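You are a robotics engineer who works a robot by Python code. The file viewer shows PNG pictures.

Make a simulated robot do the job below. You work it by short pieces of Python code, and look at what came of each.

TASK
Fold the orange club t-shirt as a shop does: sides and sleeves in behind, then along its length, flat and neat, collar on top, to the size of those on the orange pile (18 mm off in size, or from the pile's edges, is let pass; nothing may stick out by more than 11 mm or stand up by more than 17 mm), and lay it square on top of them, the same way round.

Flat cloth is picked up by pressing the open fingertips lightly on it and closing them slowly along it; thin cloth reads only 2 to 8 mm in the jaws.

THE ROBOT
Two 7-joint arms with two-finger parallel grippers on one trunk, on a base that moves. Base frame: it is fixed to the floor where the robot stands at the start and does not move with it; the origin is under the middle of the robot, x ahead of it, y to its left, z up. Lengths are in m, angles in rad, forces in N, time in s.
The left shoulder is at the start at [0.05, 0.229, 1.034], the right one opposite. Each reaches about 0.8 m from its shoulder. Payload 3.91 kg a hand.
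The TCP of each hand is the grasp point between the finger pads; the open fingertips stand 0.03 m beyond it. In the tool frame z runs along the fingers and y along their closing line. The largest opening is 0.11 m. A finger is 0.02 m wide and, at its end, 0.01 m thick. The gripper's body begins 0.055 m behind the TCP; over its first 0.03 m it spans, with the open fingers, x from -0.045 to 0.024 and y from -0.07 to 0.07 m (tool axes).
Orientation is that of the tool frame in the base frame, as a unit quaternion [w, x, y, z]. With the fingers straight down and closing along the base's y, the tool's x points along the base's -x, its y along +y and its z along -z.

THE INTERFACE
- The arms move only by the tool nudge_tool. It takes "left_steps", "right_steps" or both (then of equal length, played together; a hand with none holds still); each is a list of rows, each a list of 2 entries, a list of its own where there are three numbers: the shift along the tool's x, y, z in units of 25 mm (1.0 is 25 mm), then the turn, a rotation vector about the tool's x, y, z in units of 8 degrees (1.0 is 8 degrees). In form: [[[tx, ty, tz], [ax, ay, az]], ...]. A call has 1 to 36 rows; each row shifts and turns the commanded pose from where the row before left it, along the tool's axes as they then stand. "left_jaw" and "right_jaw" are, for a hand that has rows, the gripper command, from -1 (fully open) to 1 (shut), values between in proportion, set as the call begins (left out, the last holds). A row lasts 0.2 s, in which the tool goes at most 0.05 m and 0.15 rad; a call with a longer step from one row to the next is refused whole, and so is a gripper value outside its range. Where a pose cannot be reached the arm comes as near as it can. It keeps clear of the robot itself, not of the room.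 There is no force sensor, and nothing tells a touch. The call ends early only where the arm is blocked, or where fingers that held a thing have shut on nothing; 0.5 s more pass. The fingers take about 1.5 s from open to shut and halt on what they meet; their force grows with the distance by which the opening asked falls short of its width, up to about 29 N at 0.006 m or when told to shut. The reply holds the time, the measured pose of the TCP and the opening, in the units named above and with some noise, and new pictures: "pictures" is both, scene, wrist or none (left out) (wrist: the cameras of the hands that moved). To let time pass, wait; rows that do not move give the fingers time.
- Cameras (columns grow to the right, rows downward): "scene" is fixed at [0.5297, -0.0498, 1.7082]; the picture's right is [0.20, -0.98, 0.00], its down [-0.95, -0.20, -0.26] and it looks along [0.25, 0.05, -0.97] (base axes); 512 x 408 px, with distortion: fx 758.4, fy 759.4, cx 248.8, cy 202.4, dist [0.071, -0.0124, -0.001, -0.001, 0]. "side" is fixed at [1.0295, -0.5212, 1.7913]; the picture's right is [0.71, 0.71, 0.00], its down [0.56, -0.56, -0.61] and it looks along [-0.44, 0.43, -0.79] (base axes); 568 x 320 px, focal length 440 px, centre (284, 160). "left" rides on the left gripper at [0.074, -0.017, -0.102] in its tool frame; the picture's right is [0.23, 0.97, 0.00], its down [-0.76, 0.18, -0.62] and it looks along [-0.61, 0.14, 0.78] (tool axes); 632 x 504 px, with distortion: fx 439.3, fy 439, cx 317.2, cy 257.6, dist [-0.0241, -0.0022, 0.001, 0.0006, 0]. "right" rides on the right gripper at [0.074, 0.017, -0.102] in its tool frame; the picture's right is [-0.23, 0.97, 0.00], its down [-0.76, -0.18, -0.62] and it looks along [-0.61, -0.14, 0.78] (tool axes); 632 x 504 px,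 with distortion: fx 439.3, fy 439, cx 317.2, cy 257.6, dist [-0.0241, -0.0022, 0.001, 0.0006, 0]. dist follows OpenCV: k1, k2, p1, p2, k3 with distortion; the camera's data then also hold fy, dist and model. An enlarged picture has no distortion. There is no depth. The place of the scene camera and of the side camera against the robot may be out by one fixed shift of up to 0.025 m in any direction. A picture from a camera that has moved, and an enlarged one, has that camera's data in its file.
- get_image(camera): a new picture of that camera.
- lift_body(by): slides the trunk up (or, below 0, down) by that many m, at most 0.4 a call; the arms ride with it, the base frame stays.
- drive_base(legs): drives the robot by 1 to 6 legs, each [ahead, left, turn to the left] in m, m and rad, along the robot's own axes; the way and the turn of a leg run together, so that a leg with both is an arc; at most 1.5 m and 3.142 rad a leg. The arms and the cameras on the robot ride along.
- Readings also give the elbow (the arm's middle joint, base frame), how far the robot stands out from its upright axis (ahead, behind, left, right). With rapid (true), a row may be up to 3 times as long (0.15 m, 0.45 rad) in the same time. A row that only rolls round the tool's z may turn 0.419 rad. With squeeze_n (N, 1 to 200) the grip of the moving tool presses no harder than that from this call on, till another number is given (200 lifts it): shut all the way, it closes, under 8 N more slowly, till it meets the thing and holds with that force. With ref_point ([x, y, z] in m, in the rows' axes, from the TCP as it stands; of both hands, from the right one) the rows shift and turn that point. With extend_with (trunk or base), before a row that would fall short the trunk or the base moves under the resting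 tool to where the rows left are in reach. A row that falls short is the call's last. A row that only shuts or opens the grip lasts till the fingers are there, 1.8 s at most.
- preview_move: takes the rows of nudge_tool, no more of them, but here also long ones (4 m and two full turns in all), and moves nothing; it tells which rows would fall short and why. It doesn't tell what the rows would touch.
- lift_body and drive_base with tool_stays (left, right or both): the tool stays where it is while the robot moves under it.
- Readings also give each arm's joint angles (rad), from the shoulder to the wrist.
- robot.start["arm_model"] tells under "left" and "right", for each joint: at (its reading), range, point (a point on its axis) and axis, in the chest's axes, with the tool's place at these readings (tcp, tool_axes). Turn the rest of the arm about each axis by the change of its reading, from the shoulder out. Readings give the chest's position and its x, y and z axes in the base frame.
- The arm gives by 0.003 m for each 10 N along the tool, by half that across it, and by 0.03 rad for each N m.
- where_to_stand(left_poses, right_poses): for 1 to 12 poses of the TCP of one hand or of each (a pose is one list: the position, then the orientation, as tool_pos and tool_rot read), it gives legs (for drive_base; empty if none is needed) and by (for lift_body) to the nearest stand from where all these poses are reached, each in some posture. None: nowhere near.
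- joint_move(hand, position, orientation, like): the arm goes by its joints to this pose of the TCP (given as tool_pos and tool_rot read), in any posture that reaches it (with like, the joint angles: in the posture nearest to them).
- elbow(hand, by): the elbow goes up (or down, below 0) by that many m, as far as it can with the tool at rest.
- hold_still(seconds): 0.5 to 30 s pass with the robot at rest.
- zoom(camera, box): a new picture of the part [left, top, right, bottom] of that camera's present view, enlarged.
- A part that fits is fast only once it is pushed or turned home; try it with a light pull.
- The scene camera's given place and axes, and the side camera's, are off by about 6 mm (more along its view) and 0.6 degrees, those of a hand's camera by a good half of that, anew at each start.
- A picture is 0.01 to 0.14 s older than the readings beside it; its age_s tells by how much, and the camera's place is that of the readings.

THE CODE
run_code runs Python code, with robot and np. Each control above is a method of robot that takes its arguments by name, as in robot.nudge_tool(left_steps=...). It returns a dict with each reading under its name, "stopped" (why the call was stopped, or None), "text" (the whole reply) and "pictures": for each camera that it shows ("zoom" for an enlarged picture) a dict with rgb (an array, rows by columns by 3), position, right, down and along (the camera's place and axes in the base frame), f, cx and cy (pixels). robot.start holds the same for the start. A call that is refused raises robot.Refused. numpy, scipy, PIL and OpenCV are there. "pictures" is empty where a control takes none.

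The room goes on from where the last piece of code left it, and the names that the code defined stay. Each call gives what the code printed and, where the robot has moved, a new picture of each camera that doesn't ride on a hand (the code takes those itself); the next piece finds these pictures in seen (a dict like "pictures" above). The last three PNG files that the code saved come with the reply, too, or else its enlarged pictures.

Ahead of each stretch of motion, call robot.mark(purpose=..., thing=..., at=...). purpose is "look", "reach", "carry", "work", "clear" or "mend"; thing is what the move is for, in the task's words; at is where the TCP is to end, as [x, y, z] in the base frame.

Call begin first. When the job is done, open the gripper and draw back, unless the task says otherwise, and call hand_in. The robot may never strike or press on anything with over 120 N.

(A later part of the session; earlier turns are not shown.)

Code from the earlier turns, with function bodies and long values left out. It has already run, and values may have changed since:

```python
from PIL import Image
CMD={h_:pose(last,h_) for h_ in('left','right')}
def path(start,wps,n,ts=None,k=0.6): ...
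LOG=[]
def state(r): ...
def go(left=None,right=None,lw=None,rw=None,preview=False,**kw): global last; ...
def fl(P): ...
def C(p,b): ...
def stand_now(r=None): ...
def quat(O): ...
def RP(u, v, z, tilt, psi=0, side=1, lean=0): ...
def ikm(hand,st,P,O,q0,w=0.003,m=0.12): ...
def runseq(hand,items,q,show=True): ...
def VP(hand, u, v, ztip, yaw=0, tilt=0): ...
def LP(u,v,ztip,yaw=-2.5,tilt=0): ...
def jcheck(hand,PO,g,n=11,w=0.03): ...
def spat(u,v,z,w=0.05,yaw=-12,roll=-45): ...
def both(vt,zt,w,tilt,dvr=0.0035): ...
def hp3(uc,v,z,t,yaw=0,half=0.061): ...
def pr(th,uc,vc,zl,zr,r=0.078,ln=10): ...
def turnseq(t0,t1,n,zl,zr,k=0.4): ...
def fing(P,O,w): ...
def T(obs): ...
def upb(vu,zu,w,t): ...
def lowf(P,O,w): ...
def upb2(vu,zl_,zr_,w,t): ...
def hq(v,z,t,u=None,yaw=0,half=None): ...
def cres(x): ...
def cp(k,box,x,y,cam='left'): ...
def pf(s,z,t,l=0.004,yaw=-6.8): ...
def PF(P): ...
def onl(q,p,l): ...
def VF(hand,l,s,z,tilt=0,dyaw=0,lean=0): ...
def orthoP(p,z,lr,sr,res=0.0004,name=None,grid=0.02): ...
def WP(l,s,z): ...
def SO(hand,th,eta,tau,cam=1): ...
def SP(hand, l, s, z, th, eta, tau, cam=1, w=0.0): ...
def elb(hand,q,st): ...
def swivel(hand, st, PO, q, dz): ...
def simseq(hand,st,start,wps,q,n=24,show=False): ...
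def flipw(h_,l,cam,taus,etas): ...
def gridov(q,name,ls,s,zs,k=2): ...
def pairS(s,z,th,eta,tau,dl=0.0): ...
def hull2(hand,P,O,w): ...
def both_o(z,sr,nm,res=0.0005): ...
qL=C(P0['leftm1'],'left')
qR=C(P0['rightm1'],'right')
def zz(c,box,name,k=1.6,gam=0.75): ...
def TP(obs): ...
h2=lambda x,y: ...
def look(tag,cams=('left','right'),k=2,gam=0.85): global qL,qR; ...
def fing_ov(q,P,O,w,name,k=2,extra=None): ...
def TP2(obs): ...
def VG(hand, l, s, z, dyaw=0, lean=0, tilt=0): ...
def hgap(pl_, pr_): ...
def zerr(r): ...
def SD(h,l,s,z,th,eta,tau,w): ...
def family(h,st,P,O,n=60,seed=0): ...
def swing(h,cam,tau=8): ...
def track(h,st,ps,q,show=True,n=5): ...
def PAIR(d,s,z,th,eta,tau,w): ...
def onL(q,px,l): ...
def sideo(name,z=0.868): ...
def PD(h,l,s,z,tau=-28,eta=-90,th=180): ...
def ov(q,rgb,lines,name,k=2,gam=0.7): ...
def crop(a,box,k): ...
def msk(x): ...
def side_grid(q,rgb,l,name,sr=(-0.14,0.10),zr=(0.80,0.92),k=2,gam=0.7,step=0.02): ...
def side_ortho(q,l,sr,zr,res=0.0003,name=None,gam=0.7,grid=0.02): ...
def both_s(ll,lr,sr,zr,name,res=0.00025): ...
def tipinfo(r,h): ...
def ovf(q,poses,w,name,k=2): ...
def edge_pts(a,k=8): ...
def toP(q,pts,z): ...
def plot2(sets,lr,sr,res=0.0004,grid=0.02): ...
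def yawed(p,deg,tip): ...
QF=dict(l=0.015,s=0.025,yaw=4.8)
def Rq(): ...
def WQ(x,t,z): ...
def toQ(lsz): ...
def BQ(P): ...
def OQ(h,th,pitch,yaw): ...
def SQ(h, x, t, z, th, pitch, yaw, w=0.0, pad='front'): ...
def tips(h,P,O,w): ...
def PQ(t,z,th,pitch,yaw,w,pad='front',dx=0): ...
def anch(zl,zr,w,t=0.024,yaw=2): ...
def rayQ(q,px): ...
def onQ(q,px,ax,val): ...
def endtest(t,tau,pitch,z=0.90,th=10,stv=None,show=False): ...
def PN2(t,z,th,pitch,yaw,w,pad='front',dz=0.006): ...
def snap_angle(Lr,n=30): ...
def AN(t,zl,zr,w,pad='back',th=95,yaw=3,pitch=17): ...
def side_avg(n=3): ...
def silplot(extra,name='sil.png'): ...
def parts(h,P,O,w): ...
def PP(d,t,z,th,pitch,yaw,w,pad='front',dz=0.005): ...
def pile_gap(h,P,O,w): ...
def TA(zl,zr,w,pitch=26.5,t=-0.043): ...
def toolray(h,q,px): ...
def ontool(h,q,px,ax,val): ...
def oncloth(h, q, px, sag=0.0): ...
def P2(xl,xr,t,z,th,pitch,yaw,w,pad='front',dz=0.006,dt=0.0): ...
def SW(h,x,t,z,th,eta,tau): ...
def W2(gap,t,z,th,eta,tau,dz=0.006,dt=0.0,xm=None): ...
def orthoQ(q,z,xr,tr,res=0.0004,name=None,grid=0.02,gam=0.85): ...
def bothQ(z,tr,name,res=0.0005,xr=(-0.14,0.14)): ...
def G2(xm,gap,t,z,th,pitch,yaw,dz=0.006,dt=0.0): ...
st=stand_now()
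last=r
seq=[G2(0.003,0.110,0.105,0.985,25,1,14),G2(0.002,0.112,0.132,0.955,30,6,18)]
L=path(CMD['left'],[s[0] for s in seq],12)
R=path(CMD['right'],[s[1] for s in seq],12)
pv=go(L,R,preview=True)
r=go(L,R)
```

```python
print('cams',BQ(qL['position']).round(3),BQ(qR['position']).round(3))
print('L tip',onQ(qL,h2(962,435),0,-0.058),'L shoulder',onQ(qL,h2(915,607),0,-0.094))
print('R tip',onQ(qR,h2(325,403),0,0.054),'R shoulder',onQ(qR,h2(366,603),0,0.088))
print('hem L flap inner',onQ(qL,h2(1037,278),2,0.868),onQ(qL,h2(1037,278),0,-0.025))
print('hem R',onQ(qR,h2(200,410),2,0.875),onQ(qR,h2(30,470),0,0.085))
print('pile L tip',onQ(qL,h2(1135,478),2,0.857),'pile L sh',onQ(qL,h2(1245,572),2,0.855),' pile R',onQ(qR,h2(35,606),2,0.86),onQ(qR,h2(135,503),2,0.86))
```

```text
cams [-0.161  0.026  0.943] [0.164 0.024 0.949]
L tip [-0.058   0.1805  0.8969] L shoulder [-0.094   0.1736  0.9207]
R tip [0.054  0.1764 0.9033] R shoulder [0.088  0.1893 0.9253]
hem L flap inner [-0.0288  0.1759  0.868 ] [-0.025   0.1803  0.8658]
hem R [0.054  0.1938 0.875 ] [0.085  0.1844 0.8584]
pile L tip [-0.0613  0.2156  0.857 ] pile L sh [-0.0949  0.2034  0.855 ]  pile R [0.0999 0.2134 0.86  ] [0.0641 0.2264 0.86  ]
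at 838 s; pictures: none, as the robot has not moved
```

```python
def G3(xm,t,zl,zr,th,pitch,yaw,gap=0.112,dt=0.0): return SQ('left',xm-gap/2,t-dt/2,zl,th,pitch,yaw,0,'mid'),SQ('right',xm+gap/2,t+dt/2,zr,th,pitch,yaw,0,'mid')
zL,zR=0.876,0.885
a1=G3(0.001,0.128,0.92,0.927,36,12,19); a=G3(0.001,0.112,zL,zR,40,17,18)
print(pile_gap('left',*a[0],0.005),pile_gap('right',*a[1],0.004),parts('left',*a[0],0.005)[2][:,2].min(),parts('left',*a[0],0.005)[0][:,2].min())
L=path(CMD['left'],[a1[0],a[0]],10); R=path(CMD['right'],[a1[1],a[1]],10)
b=G3(0.007,0.155,zL,zR,40,17,23)
pv=go(L+[b[0]],R+[b[1]],preview=True); assert 'every row' in pv['text']
robot.mark(purpose='mend',thing='orange club t-shirt',at=[float(x) for x in b[1][0]])
r=go(L,R); e=zerr(r); print(zL,zR,e)
for i in range(4):
    dl=0.0022 if e['left']<0.3 else (0.001 if e['left']<1.1 else 0); dr=0.0022 if e['right']<0.4 else (0.001 if e['right']<1.2 else 0)
    if dl==0 and dr==0: break
    zL-=dl; zR-=dr; a=G3(0.001,0.112,zL,zR,40,17,18); r=go([a[0]],[a[1]]); e=zerr(r); print(round(zL,4),round(zR,4),e)
look('c4')
zz('side',[440,180,568,320],'side_z.png',1.6)
```

```text
(0.004, 0.836) (0.013, 0.845) 0.8620214519726807 0.8540086677042525
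every row is in reach
left uvz [0.6156 0.4299 0.886 ] err mm [0.7 1.1 1.2] rot 0.3 w 0.0053 q [ 1.61  0.59 -2.08  1.32  0.46  0.44  1.93]
right uvz [0.7805 0.4194 0.8946] err mm [-0.7  0.1  0.8] rot 0.4 w 0.0036 q [ 1.53  0.45 -2.02  0.83  0.18  1.    2.14]
t 844.6 stopped None chest [ 0.5614 -0.1915  1.0698]
["left joints allow a turn about the tool's z of: [5.934, -1.396]", "right joints allow a turn about the tool's z of: [1.047, -5.585]"]
0.876 0.885 {'left': 1.2, 'right': 0.8}
left uvz [0.6155 0.4299 0.886 ] err mm [0.6 1.1 1.2] rot 0.1 w 0.0053 q [ 1.61  0.59 -2.08  1.32  0.46  0.44  1.93]
right uvz [0.7804 0.4193 0.8939] err mm [-0.8  0.   1.1] rot 0.4 w 0.0036 q [ 1.53  0.45 -2.02  0.83  0.18  1.    2.14]
t 845.3 stopped None chest [ 0.5614 -0.1916  1.0697]
["left joints allow a turn about the tool's z of: [5.934, -1.396]", "right joints allow a turn about the tool's z of: [1.047, -5.585]"]
0.876 0.884 {'left': 1.2, 'right': 1.1}
left uvz [0.6155 0.4298 0.8861] err mm [0.6 1.  1.3] rot 0.1 w 0.0053 q [ 1.61  0.59 -2.08  1.32  0.46  0.44  1.93]
right uvz [0.7807 0.4192 0.8928] err mm [-0.5  0.   1. ] rot 0.6 w 0.0036 q [ 1.52  0.45 -2.01  0.82  0.18  1.    2.13]
t 845.9 stopped None chest [ 0.5614 -0.1916  1.0698]
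["left joints allow a turn about the tool's z of: [5.934, -1.396]", "right joints allow a turn about the tool's z of: [1.047, -5.585]"]
0.876 0.883 {'left': 1.3, 'right': 1.0}
left uvz [0.6155 0.4298 0.8861] err mm [0.6 1.  1.3] rot 0.3 w 0.0053 q [ 1.61  0.59 -2.08  1.32  0.46  0.44  1.93]
right uvz [0.7807 0.4192 0.8926] err mm [-0.5  0.   1.8] rot 0.5 w 0.0036 q [ 1.52  0.45 -2.01  0.82  0.18  1.    2.13]
t 846.6 stopped None chest [ 0.5614 -0.1917  1.0698]
["left joints allow a turn about the tool's z of: [5.934, -1.396]", "right joints allow a turn about the tool's z of: [1.047, -5.585]"]
0.876 0.882 {'left': 1.3, 'right': 1.8}
side_z.png (908, 512)
at 850 s; pictures: scene, side, left.png, right.png, side_z.png
```

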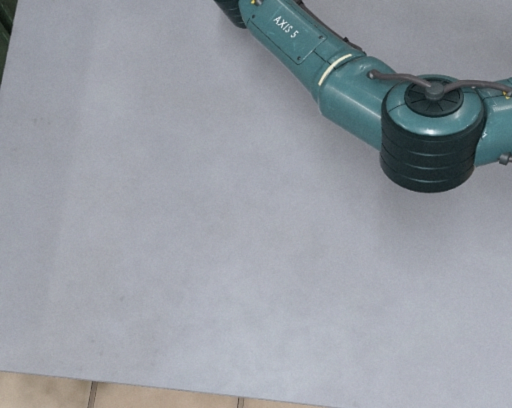

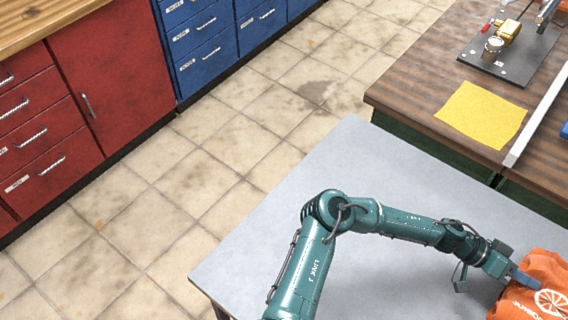

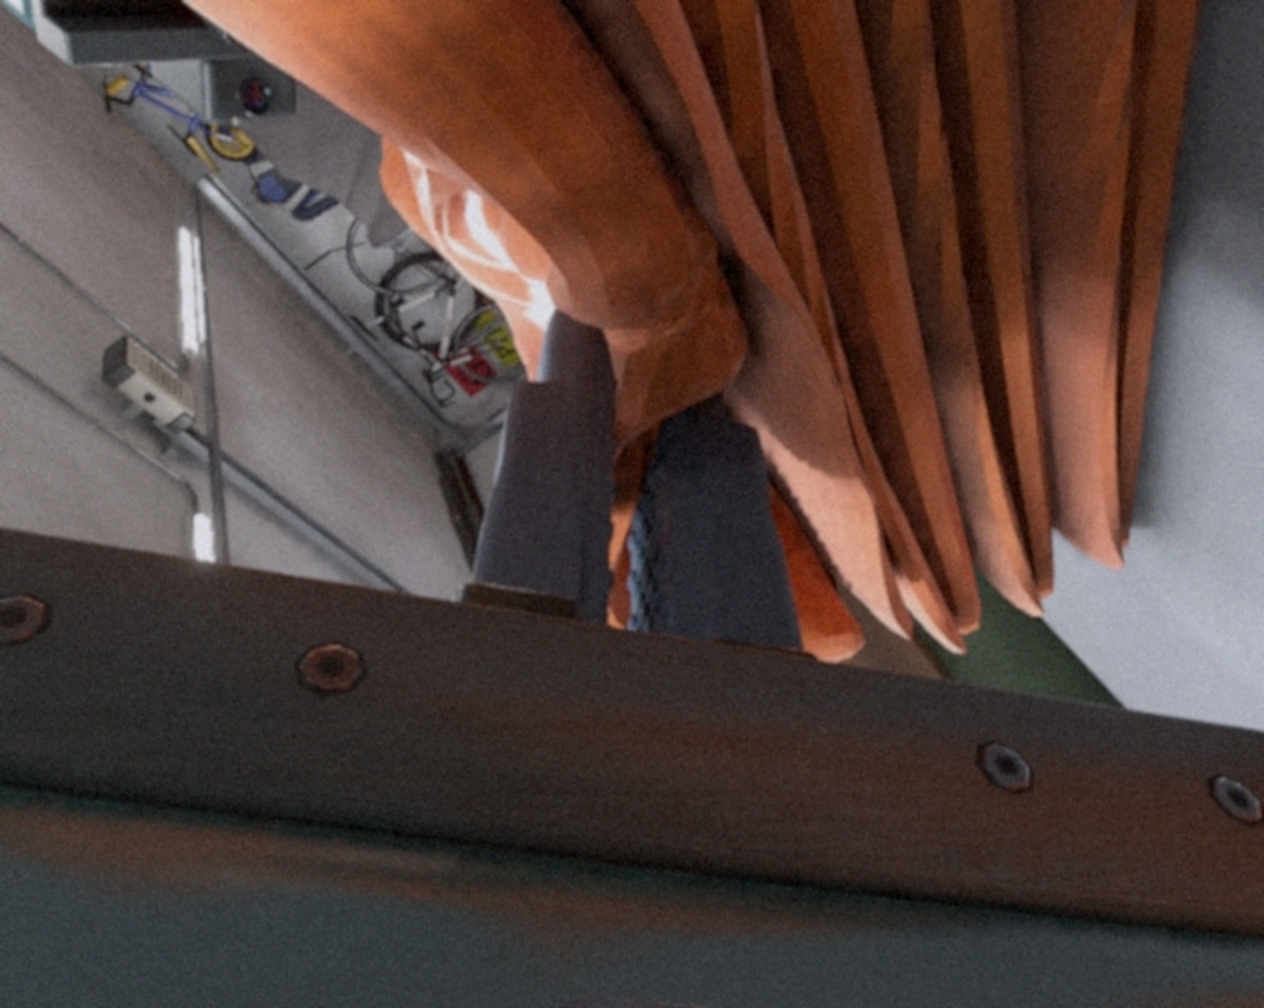

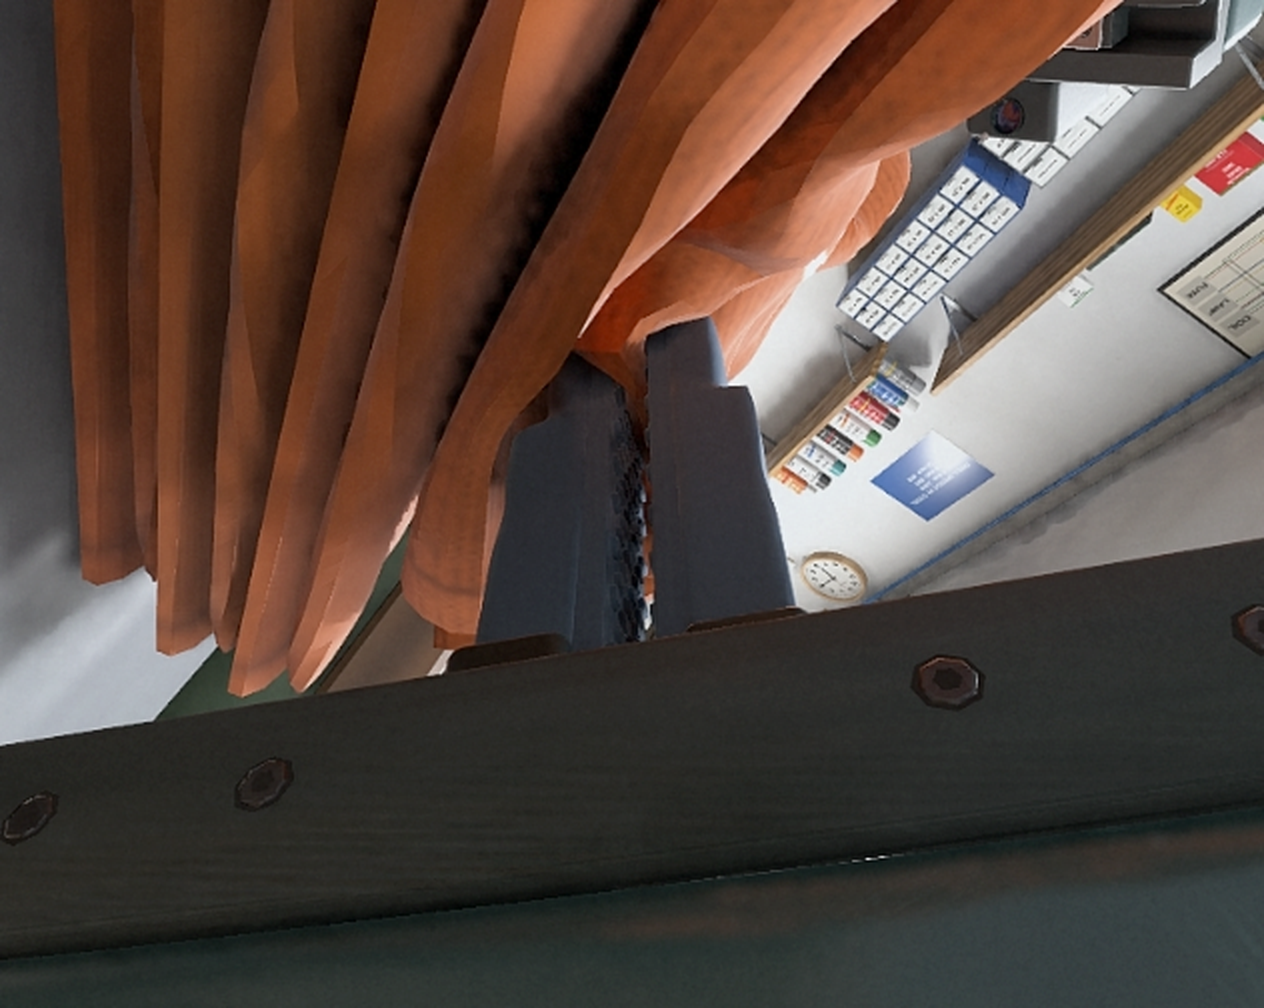

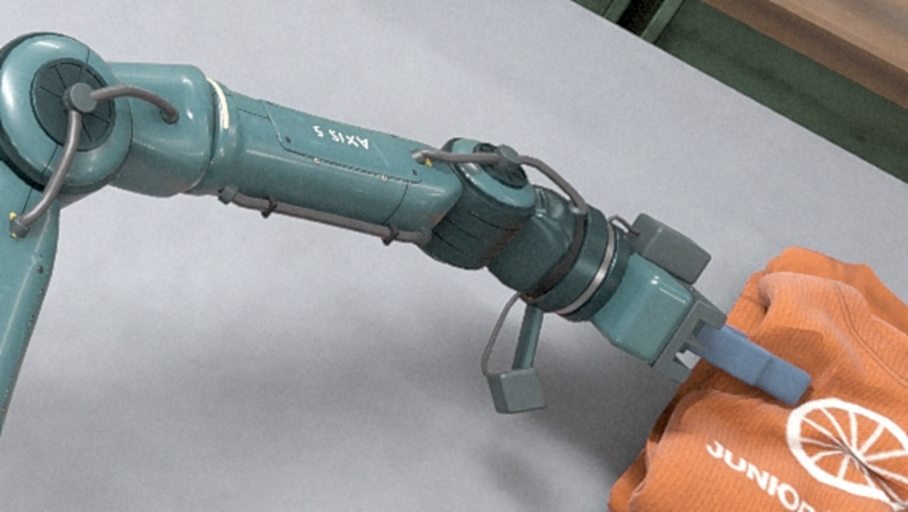

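```python
print('before: hem L',onQ(qL,h2(907,637),0,-0.097),'pile sh L',onQ(qL,h2(962,652),0,-0.094),'| hem R',onQ(qR,h2(440,632),0,0.087),'pile sh R',onQ(qR,h2(298,690),0,0.094))
b=G3(0.005,0.152,zL-0.0008,zR,40,19,22)
print(pile_gap('left',*a[0],0.005),pile_gap('left',*b[0],0.005),pile_gap('right',*b[1],0.004),parts('left',*a[0],0.005)[2][:,2].min(),parts('left',*b[0],0.005)[2][:,2].min())
```

```text
before: hem L [-0.097   0.1738  0.8614] pile sh L [-0.094   0.2034  0.8505] | hem R [0.087  0.1764 0.8787] pile sh R [0.094  0.2321 0.856 ]
(0.004, 0.836) (0.003, 0.84) (0.01, 0.847) 0.8620214519726807 0.8614704631718111
at 850 s; pictures: none, as the robot has not moved
```

```python
b=G3(0.009,0.152,zL-0.0008,zR,40,18,22)
L=path(CMD['left'],[b[0]],10); R=path(CMD['right'],[b[1]],10)
pv=go(L,R,preview=True); assert 'every row' in pv['text']
r=go(L,R); print(zerr(r))
look('c5')
silplot([(side_avg(1),'red')])
```

```text
every row is in reach
left uvz [0.6266 0.4661 0.885 ] err mm [ 0.6 -0.4  0.5] rot 0.3 w 0.0055 q [ 1.6   0.49 -2.09  1.15  0.46  0.44  1.98]
right uvz [0.7891 0.4553 0.8932] err mm [-1.5 -1.7  1.9] rot 0.6 w 0.0038 q [ 1.47  0.29 -2.    0.49  0.17  1.11  2.18]
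t 856.5 stopped None chest [ 0.5611 -0.1922  1.0698]
["left joints allow a turn about the tool's z of: [5.934, -1.396]", "right joints allow a turn about the tool's z of: [0.873, -5.411]"]
{'left': 0.5, 'right': 1.9}
at 861 s; pictures: scene, side, left.png, right.png, sil.png
```

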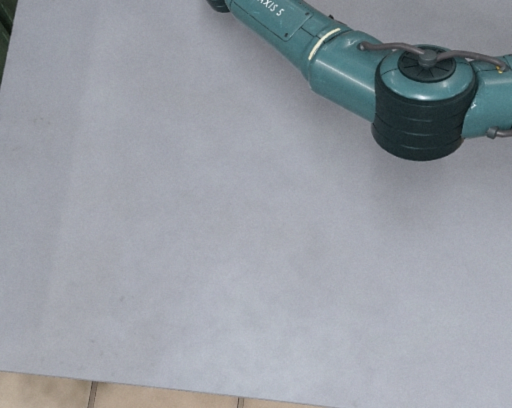

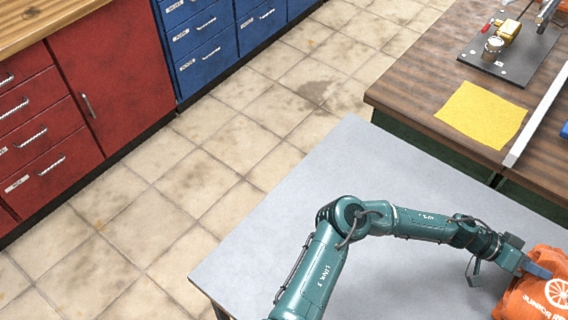

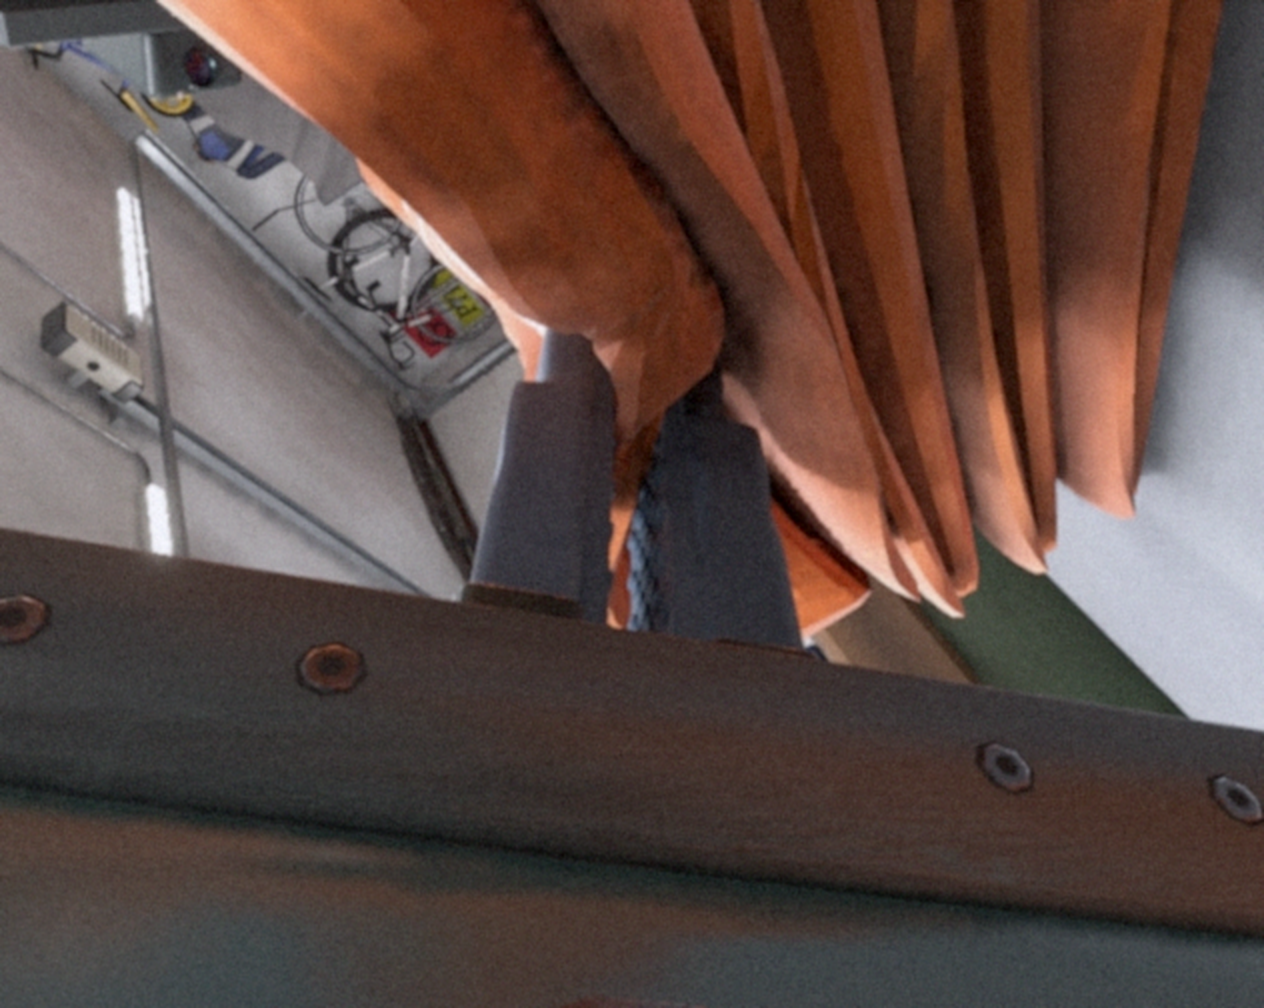

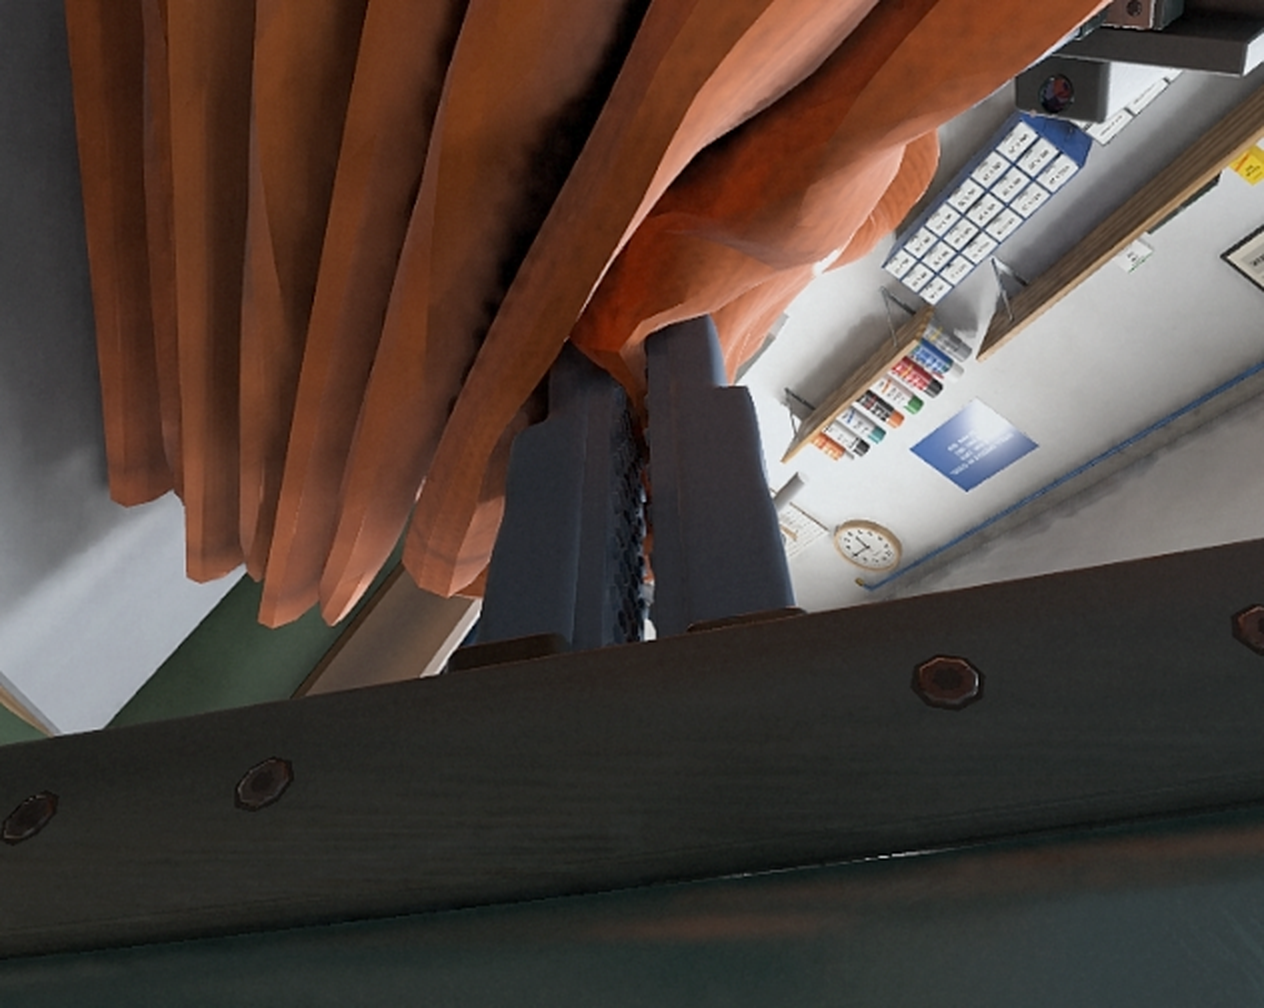

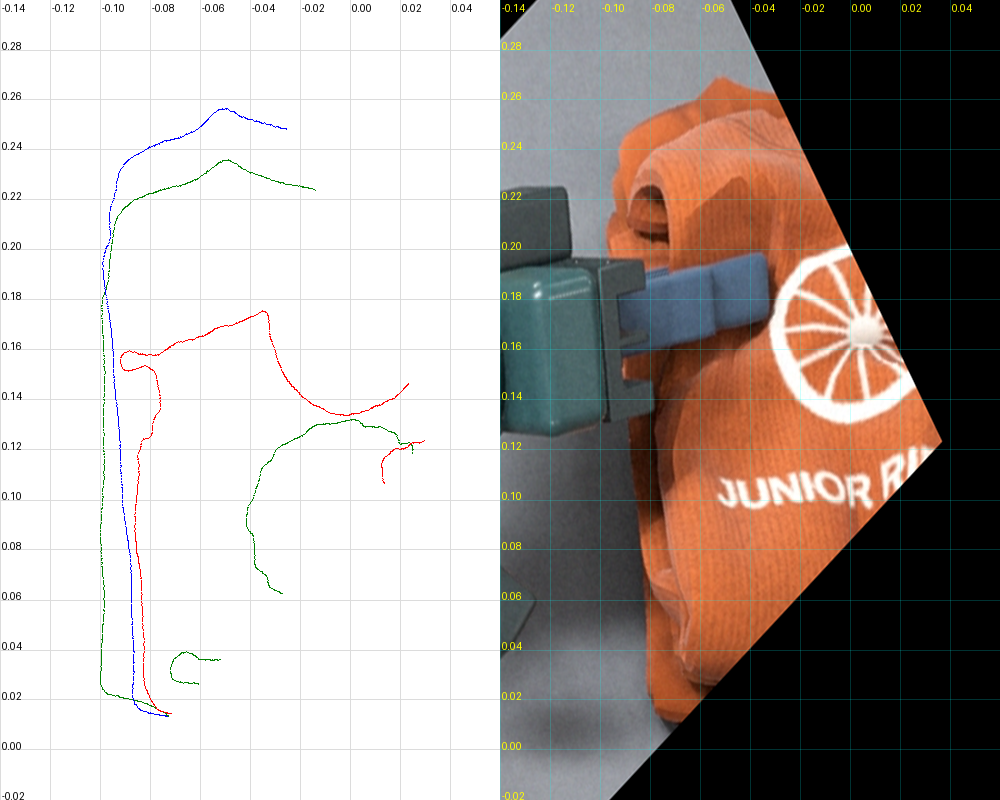

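```python
QF.update(l=0.0195,s=0.0435,yaw=6.2)
def pair_solve(pl_,pr_,width):
    aL,dL=rayQ(qL,h2(*pl_)); aR,dR=rayQ(qR,h2(*pr_)); best=None
    for xc in np.arange(-0.03,0.03,0.0005):
        A=aL+dL*(xc-width/2-aL[0])/dL[0]; B=aR+dR*(xc+width/2-aR[0])/dR[0]
        if best is None or abs(A[1]-B[1])<best[0]: best=(abs(A[1]-B[1]),round(xc,4),A.round(4),B.round(4))
    return best[1:]
print('cams',BQ(qL['position']).round(3),BQ(qR['position']).round(3))
print('pile shoulders',pair_solve((960,614),(330,625),0.188))
print('hem',pair_solve((917,599),(445,596),0.178))
print('my left shoulder',onQ(qL,h2(868,592),0,-0.085))
print([tips(h,*CMD[h],0)[0] for h in('left','right')])
q=C(robot.zoom(camera='side',box=[468,220,568,320])['pictures']['zoom'],'side')
a=orthoQ(q,0.858,(-0.14,0.08),(-0.06,0.28),0.0004); b_=orthoQ(q,0.89,(-0.14,0.08),(-0.06,0.28),0.0004)
c=Image.new('RGB',(a.width*2,a.height)); c.paste(a,(0,0)); c.paste(b_,(a.width,0)); c.save('so.png')
```

```text
cams [-0.159  0.029  0.879] [0.163 0.021 0.886]
pile shoulders (np.float64(0.005), array([-0.089 ,  0.218 ,  0.8475]), array([0.099 , 0.2176, 0.8584]))
hem (np.float64(-0.0015), array([-0.0905,  0.1942,  0.8559]), array([0.0875, 0.1953, 0.8763]))
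my left shoulder [-0.085   0.1908  0.8627]
[array([-0.0506,  0.1366,  0.8752]), array([0.0614, 0.1342, 0.882 ])]
at 862 s; pictures: so.png
```

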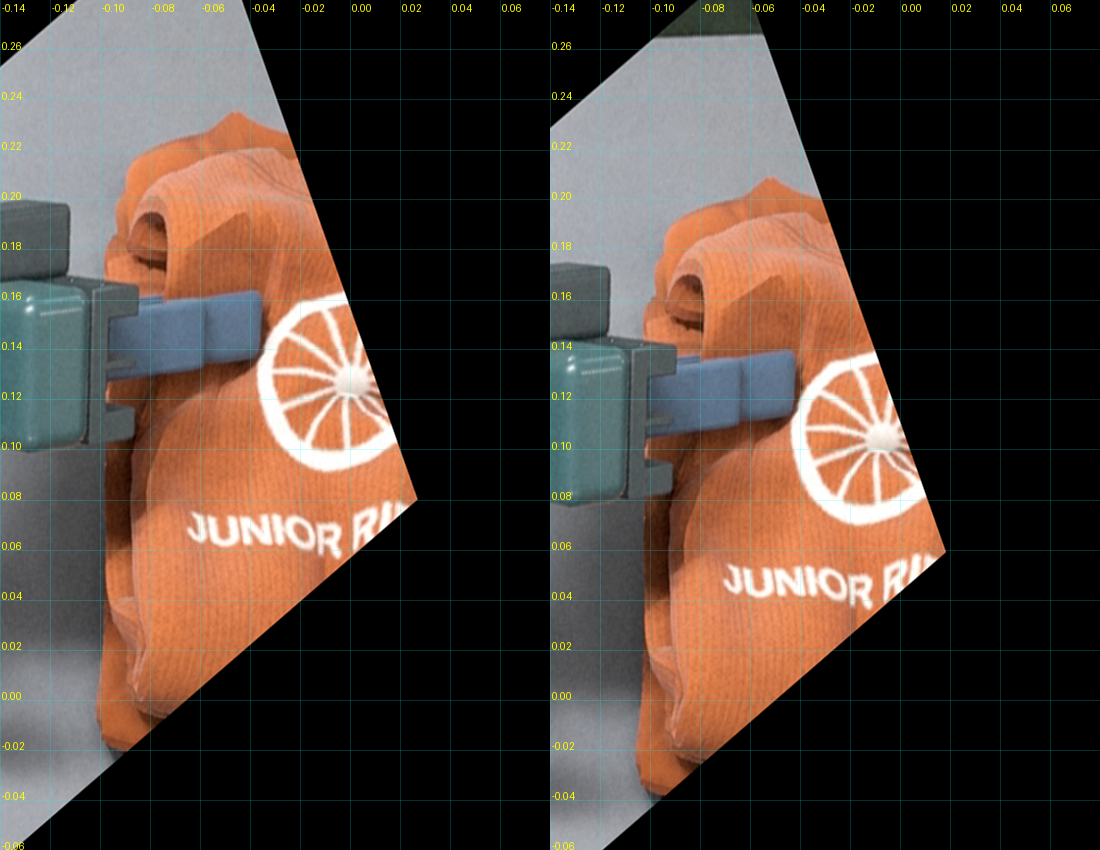

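```python
st=stand_now(); qr=np.array(last['right_joint angles'])
for dzc in(0,-0.05,-0.10):
    stv=(st[0],st[1],st[2],st[3]+dzc)
    for yaw in(24,28,32):
        s=''
        for t,z,th,p in((0.155,0.883,40,18),(0.165,0.93,45,10),(0.175,0.93,45,10)):
            q,e=ikm('right',stv,*SQ('right',0.0615,t,z,th,p,yaw,0,'mid'),qr,m=0.06); s+=f' | t{t} e{e:.3f} q4 {q[3]:.2f} q7 {q[6]:.2f} elb {elb("right",q,stv)[2]:.2f}'
        print(dzc,yaw,s)
```

```text
0 24  | t0.155 e0.006 q4 0.14 q7 2.21 elb 1.01 | t0.165 e0.011 q4 0.13 q7 2.14 elb 1.02 | t0.175 e0.019 q4 0.13 q7 2.14 elb 1.02
0 28  | t0.155 e0.000 q4 0.42 q7 2.17 elb 1.03 | t0.165 e0.000 q4 0.29 q7 2.10 elb 1.03 | t0.175 e0.007 q4 0.14 q7 2.12 elb 1.02
0 32  | t0.155 e0.000 q4 0.64 q7 2.14 elb 1.04 | t0.165 e0.000 q4 0.59 q7 2.05 elb 1.04 | t0.175 e0.000 q4 0.42 q7 2.07 elb 1.03
-0.05 24  | t0.155 e0.000 q4 0.21 q7 2.28 elb 0.99 | t0.165 e0.006 q4 0.14 q7 2.22 elb 0.99 | t0.175 e0.014 q4 0.13 q7 2.22 elb 0.99
-0.05 28  | t0.155 e0.000 q4 0.56 q7 2.25 elb 1.01 | t0.165 e0.000 q4 0.46 q7 2.17 elb 1.01 | t0.175 e0.001 q4 0.15 q7 2.21 elb 0.99
-0.05 32  | t0.155 e0.000 q4 0.74 q7 2.22 elb 1.02 | t0.165 e0.000 q4 0.68 q7 2.13 elb 1.02 | t0.175 e0.000 q4 0.54 q7 2.15 elb 1.01
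-0.1 24  | t0.155 e0.000 q4 0.35 q7 2.35 elb 0.98 | t0.165 e0.004 q4 0.14 q7 2.30 elb 0.97 | t0.175 e0.012 q4 0.13 q7 2.30 elb 0.97
-0.1 28  | t0.155 e0.000 q4 0.62 q7 2.33 elb 0.99 | t0.165 e0.000 q4 0.50 q7 2.25 elb 0.99 | t0.175 e0.000 q4 0.24 q7 2.28 elb 0.98
-0.1 32  | t0.155 e0.000 q4 0.78 q7 2.31 elb 1.00 | t0.165 e0.000 q4 0.70 q7 2.22 elb 1.00 | t0.175 e0.000 q4 0.58 q7 2.24 elb 0.99
at 862 s; pictures: none, as the robot has not moved
```

```python
def G4(xm,t,zl,zr,th,pitch,yl,yr,gap=0.112,dt=0.0): return SQ('left',xm-gap/2,t-dt/2,zl,th,pitch,yl,0,'mid'),SQ('right',xm+gap/2,t+dt/2,zr,th,pitch,yr,0,'mid')
b0_=G4(0.0055,0.136,0.8748,0.8830,40,18,21,23.5)
b=G4(0.009,0.157,0.8742,0.8826,40,18,22,29)
L=path(CMD['left'],[b0_[0],b[0]],8,ts=[0.15,1]); R=path(CMD['right'],[b0_[1],b[1]],8,ts=[0.15,1])
pv=go(L,R,preview=True); assert 'every row' in pv['text']
r=go(L,R); print(zerr(r))
look('c6')
q=C(robot.zoom(camera='side',box=[468,220,568,320])['pictures']['zoom'],'side'); orthoQ(q,0.858,(-0.14,0.08),(-0.06,0.28),0.0004,'so.png')
```

```text
every row is in reach
left uvz [0.6312 0.4855 0.8842] err mm [ 0.7 -0.7  0.7] rot 0.7 w 0.0055 q [ 1.59  0.43 -2.11  1.03  0.46  0.49  2.03]
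right uvz [0.7924 0.476  0.8933] err mm [-1.3 -1.   1.4] rot 0.3 w 0.0038 q [ 1.46  0.26 -1.99  0.44  0.17  1.03  2.17]
t 863.6 stopped None chest [ 0.5612 -0.1921  1.0697]
["left joints allow a turn about the tool's z of: [5.934, -1.222]", "right joints allow a turn about the tool's z of: [0.873, -5.236]"]
{'left': 0.7, 'right': 1.4}
at 864 s; pictures: scene, side, left.png, right.png, so.png
```

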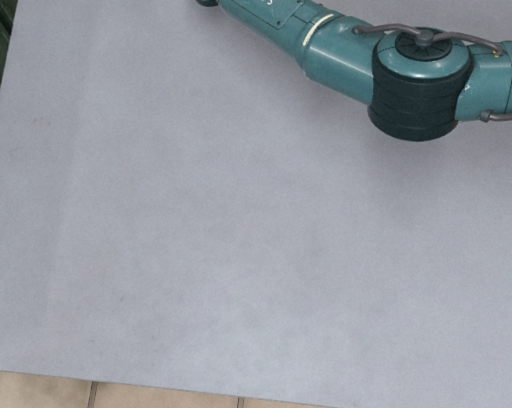

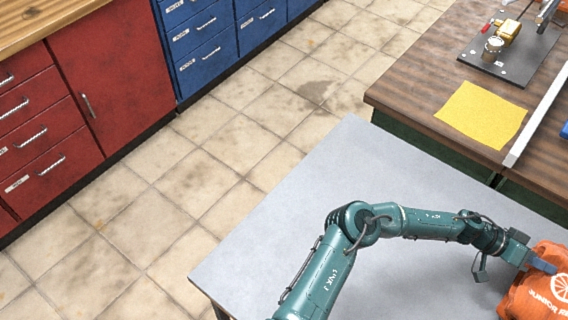

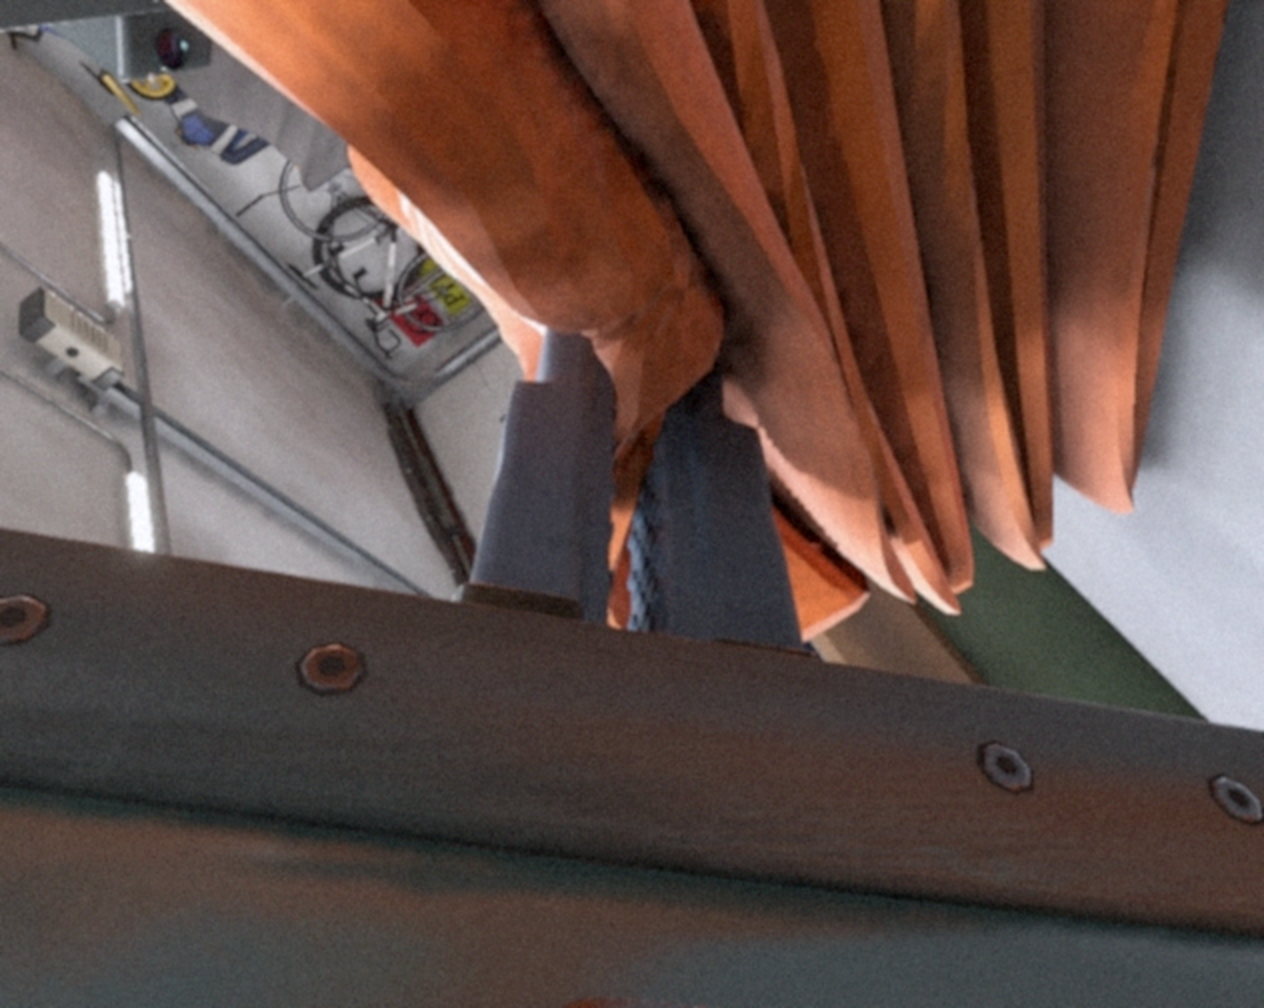

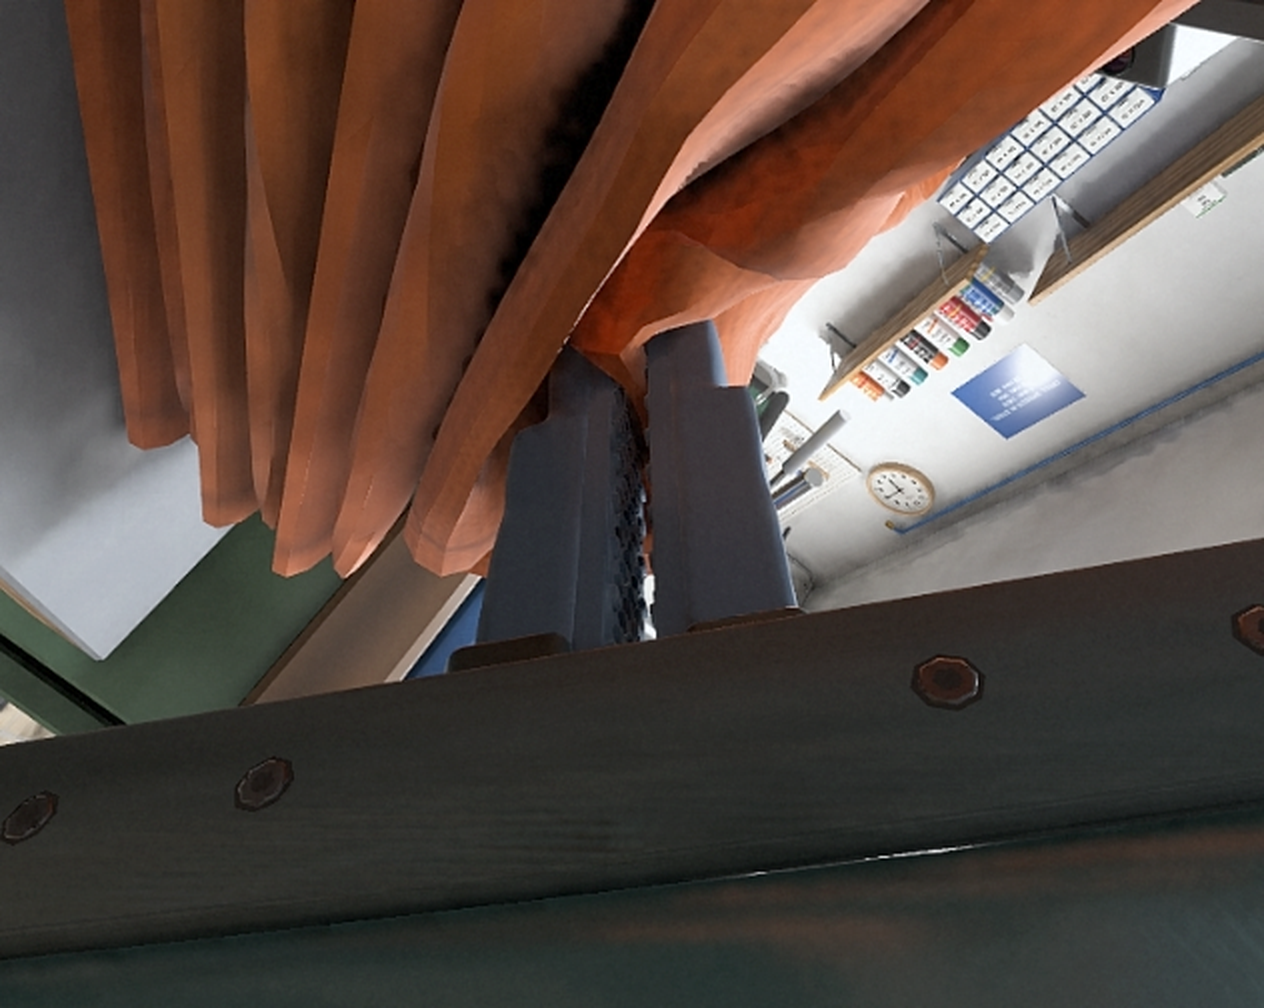

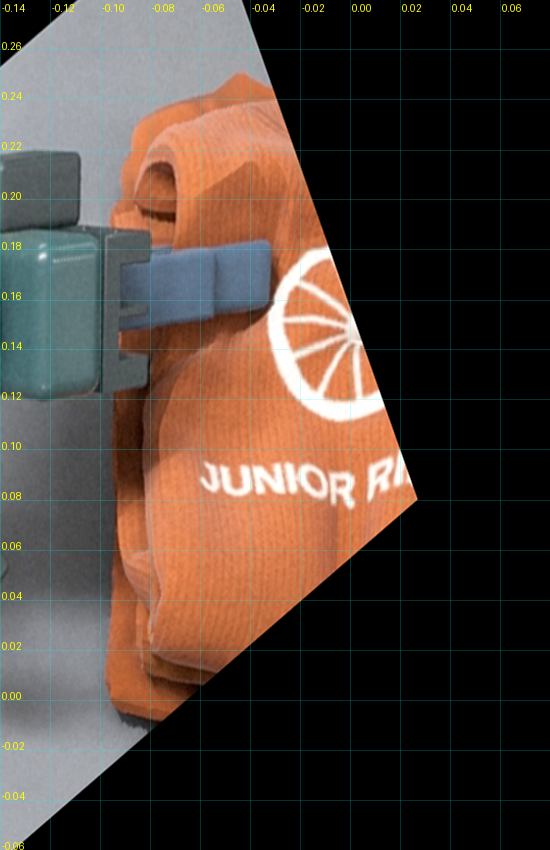

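```python
b1_=G4(0.009,0.157,0.8730,0.8818,40,18,22,29)
b=G4(0.006,0.137,0.8732,0.8818,40,18,21,24)
L=[b1_[0]]+path(b1_[0],[b[0]],6); R=[b1_[1]]+path(b1_[1],[b[1]],6)
robot.mark(purpose='mend',thing='orange pile',at=[float(x) for x in b[1][0]])
r=go(L,R); print(zerr(r))
look('c7')
q=C(robot.zoom(camera='side',box=[468,220,568,320])['pictures']['zoom'],'side'); orthoQ(q,0.858,(-0.14,0.08),(-0.06,0.28),0.0004,'so.png')
```

```text
left uvz [0.6272 0.4681 0.8837] err mm [0.6 1.4 1.2] rot 0.4 w 0.0053 q [ 1.59  0.49 -2.08  1.15  0.46  0.43  1.97]
right uvz [0.7911 0.4588 0.8929] err mm [-0.1 -0.5  1.8] rot 0.5 w 0.0036 q [ 1.47  0.3  -1.99  0.5   0.16  1.09  2.17]
t 865.8 stopped None chest [ 0.5611 -0.1918  1.0698]
["left joints allow a turn about the tool's z of: [5.934, -1.396]", "right joints allow a turn about the tool's z of: [0.873, -5.411]"]
{'left': 1.2, 'right': 1.8}
at 866 s; pictures: scene, side, left.png, right.png, so.png
```

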